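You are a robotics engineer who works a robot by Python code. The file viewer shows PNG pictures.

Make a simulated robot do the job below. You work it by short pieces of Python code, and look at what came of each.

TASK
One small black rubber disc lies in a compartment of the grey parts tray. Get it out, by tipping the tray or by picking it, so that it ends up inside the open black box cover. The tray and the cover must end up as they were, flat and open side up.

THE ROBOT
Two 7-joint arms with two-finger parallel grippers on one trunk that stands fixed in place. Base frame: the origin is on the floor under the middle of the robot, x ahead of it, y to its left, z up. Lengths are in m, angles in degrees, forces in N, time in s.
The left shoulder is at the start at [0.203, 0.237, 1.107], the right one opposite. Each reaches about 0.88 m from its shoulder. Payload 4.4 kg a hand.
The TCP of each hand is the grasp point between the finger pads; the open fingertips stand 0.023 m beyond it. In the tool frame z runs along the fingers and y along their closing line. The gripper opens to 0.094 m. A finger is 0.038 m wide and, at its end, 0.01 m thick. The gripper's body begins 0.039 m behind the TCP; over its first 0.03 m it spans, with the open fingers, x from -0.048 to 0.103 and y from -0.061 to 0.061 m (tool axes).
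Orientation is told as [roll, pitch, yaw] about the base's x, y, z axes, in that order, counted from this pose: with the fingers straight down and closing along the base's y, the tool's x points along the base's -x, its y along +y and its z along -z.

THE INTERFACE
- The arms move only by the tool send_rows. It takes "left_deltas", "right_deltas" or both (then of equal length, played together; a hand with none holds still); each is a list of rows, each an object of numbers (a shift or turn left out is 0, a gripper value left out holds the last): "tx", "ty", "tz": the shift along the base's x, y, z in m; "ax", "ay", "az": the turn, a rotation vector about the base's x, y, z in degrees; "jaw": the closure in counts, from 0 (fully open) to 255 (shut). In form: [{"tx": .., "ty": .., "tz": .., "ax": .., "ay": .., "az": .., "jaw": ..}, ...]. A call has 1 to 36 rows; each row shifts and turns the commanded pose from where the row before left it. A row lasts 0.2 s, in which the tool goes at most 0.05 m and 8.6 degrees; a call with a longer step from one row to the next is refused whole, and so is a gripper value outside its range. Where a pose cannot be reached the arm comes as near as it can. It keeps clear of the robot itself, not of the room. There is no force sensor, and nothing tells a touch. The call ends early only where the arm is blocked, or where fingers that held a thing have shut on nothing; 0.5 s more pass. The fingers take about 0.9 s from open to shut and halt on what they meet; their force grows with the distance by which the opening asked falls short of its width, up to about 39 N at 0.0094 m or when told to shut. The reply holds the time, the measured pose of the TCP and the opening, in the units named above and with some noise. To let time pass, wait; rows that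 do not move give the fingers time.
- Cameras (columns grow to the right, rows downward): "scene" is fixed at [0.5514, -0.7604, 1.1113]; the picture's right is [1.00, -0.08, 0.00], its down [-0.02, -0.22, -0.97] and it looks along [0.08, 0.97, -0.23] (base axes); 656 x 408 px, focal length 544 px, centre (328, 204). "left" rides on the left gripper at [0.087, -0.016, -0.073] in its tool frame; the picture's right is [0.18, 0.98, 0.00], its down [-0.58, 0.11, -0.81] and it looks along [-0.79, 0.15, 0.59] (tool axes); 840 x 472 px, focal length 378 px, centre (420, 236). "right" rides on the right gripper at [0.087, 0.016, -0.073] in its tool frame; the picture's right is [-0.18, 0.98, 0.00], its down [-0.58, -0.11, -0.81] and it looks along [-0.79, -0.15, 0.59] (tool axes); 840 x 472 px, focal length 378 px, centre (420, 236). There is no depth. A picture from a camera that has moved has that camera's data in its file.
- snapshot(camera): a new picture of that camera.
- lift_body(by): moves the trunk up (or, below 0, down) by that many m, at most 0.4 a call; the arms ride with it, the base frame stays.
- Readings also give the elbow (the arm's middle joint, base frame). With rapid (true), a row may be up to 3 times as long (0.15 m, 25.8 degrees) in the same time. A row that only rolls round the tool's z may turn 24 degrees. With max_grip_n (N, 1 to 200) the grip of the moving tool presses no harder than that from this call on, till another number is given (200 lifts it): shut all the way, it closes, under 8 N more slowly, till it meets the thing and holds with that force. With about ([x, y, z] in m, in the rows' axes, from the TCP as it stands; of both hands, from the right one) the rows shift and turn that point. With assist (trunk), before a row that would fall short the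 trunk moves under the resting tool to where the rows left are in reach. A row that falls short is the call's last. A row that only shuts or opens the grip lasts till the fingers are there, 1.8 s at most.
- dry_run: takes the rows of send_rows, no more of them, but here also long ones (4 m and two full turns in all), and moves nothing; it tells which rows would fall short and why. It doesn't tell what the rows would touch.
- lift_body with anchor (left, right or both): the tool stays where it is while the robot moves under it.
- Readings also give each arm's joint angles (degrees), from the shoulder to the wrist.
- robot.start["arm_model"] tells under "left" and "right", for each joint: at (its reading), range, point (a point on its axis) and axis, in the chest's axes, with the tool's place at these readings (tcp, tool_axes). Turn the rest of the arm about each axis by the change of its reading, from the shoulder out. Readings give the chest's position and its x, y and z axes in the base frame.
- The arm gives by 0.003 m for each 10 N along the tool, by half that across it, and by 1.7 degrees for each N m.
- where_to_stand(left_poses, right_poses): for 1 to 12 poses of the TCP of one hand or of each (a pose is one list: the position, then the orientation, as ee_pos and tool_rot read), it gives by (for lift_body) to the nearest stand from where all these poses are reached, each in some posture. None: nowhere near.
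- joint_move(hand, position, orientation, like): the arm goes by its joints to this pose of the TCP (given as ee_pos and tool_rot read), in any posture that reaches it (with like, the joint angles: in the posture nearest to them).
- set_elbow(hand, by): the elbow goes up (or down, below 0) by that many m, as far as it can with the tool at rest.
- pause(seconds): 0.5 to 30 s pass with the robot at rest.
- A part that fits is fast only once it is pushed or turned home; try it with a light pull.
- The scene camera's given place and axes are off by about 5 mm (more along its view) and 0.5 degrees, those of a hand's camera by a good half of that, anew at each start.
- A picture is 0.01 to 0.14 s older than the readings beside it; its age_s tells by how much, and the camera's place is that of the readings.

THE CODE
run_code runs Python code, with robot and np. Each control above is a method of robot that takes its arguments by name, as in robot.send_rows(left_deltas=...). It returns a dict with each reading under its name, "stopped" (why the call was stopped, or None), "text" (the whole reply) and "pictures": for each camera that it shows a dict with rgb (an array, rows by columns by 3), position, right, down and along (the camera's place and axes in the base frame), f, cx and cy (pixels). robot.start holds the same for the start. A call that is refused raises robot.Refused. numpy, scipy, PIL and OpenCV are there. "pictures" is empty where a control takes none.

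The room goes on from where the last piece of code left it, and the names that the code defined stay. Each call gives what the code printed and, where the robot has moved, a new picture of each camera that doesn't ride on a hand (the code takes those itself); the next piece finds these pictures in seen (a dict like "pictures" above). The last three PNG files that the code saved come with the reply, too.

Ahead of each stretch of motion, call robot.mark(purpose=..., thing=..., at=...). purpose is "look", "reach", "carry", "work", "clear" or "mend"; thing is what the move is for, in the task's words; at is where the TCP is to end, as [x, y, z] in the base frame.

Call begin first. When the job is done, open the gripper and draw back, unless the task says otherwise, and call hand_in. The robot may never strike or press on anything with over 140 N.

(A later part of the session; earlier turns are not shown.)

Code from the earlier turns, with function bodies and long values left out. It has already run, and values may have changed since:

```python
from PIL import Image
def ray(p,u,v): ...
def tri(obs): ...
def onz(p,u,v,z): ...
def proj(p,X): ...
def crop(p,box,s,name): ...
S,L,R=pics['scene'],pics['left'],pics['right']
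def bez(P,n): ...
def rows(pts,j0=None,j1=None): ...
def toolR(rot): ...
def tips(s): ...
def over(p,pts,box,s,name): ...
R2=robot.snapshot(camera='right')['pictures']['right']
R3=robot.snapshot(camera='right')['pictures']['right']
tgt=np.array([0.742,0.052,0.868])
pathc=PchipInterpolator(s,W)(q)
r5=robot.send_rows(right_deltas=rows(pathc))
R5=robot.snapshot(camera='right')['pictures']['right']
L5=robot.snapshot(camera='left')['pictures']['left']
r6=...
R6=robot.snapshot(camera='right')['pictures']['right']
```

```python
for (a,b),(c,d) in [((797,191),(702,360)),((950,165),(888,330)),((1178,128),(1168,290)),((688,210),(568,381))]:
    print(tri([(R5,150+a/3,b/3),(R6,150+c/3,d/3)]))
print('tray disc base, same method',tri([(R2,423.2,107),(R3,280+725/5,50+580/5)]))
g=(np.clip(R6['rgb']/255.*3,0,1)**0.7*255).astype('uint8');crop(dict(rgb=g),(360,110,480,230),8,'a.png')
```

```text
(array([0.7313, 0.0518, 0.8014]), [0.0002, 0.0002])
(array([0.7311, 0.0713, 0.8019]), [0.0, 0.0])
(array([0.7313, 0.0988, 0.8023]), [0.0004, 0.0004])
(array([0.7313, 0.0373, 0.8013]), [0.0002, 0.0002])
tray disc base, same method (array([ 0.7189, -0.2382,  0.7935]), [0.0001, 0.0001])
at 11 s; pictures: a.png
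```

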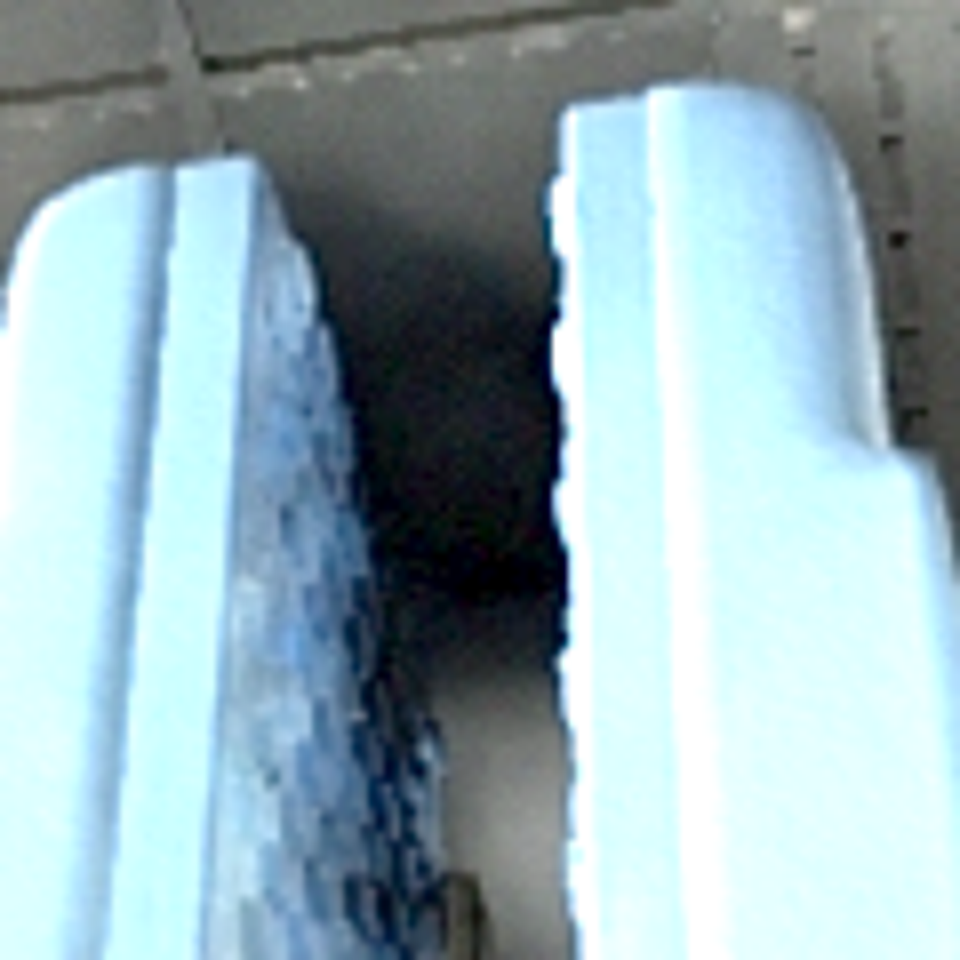

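```python
robot.mark(purpose='clear',thing='small black rubber disc',at=[0.69,0.04,0.937])
rw=[dict(jaw=185),dict(tz=0.01),dict(tz=0.022),dict(tx=-0.005,ty=-0.002,tz=0.028,jaw=120),dict(tx=-0.018,ty=-0.006,tz=0.025,jaw=50),dict(tx=-0.024,ty=-0.008,tz=0.018,jaw=0),dict(tx=-0.012,ty=-0.005,tz=0.007)]
r7=robot.send_rows(right_deltas=rw);print(r7['text'])
R7=robot.snapshot(camera='right')['pictures']['right']
S7=robot.snapshot(camera='scene')['pictures']['scene']
crop(R7,(220,30,660,290),3,'a.png')
Image.fromarray(np.vstack([S['rgb'][220:408,340:656],S7['rgb'][220:408,340:656]])).resize((948,1128),Image.LANCZOS).save('b.png')
```

```text
time_s: 13.7
left_ee_pos: [0.5126, 0.1347, 1.0912]
left_tool_rot: [0.0, 0.0, 0.1]
left_width: 0.0938
left_joint angles: [99.8, 60.0, -35.4, 131.0, 107.9, -114.9, 96.1]
left_elbow: [0.5146, 0.4453, 1.0982]
right_ee_pos: [0.6902, 0.0384, 0.9383]
right_tool_rot: [0.3, 0.1, -0.1]
right_width: 0.094
right_joint angles: [103.3, 33.4, -59.6, 88.6, -101.3, 100.4, -105.3]
right_elbow: [0.5713, -0.2838, 1.0432]
right joints allow a turn about the tool's z of: [280.0, -60.0]
trunk travel left (down, up): [-0.114, 0.275]
chest position: [0.1546, 0.0007, 1.1055]
chest axes: [[0.8773, 0.0, -0.4799], [0.0, 1.0, 0.0], [0.4799, 0.0, 0.8773]]
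at 14 s; pictures: scene, a.png, b.png
```

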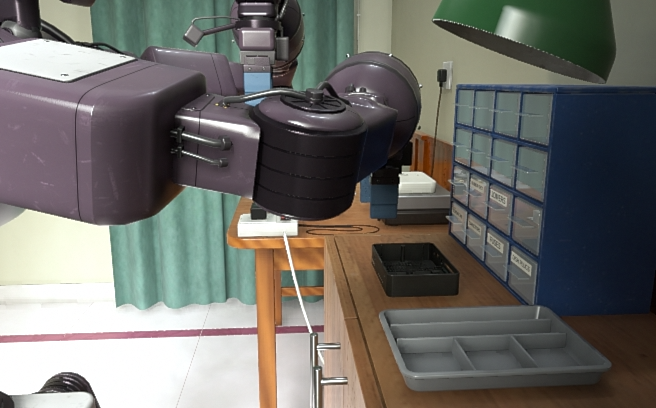

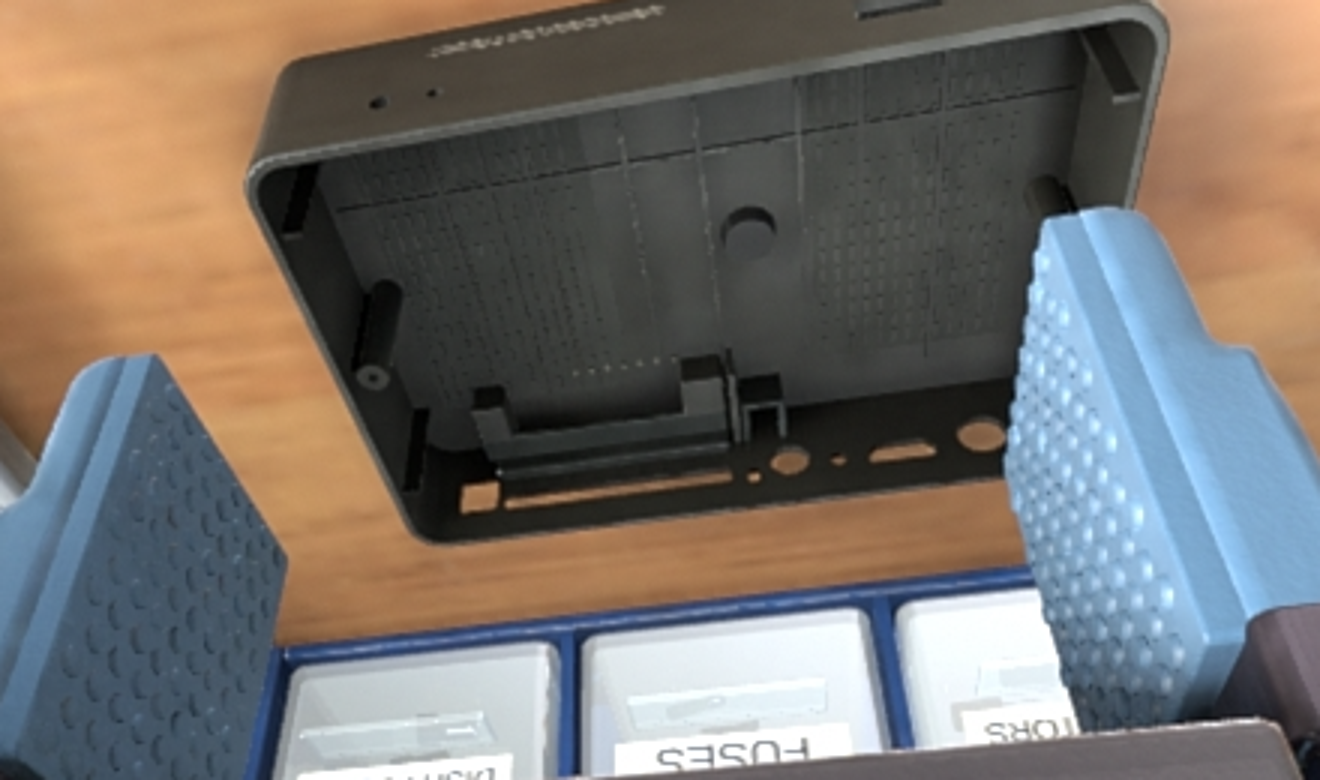

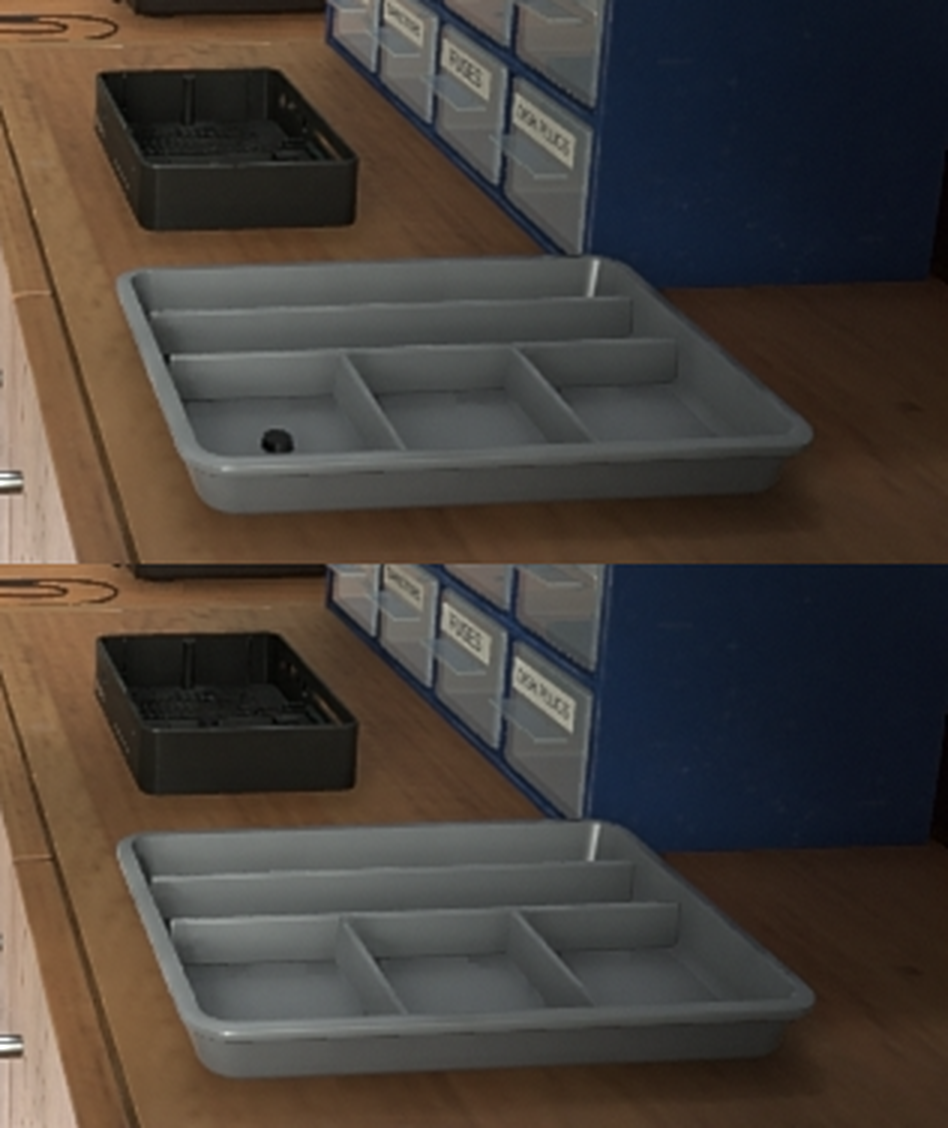

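Request:
hand_in()

```text
Handed in.
```

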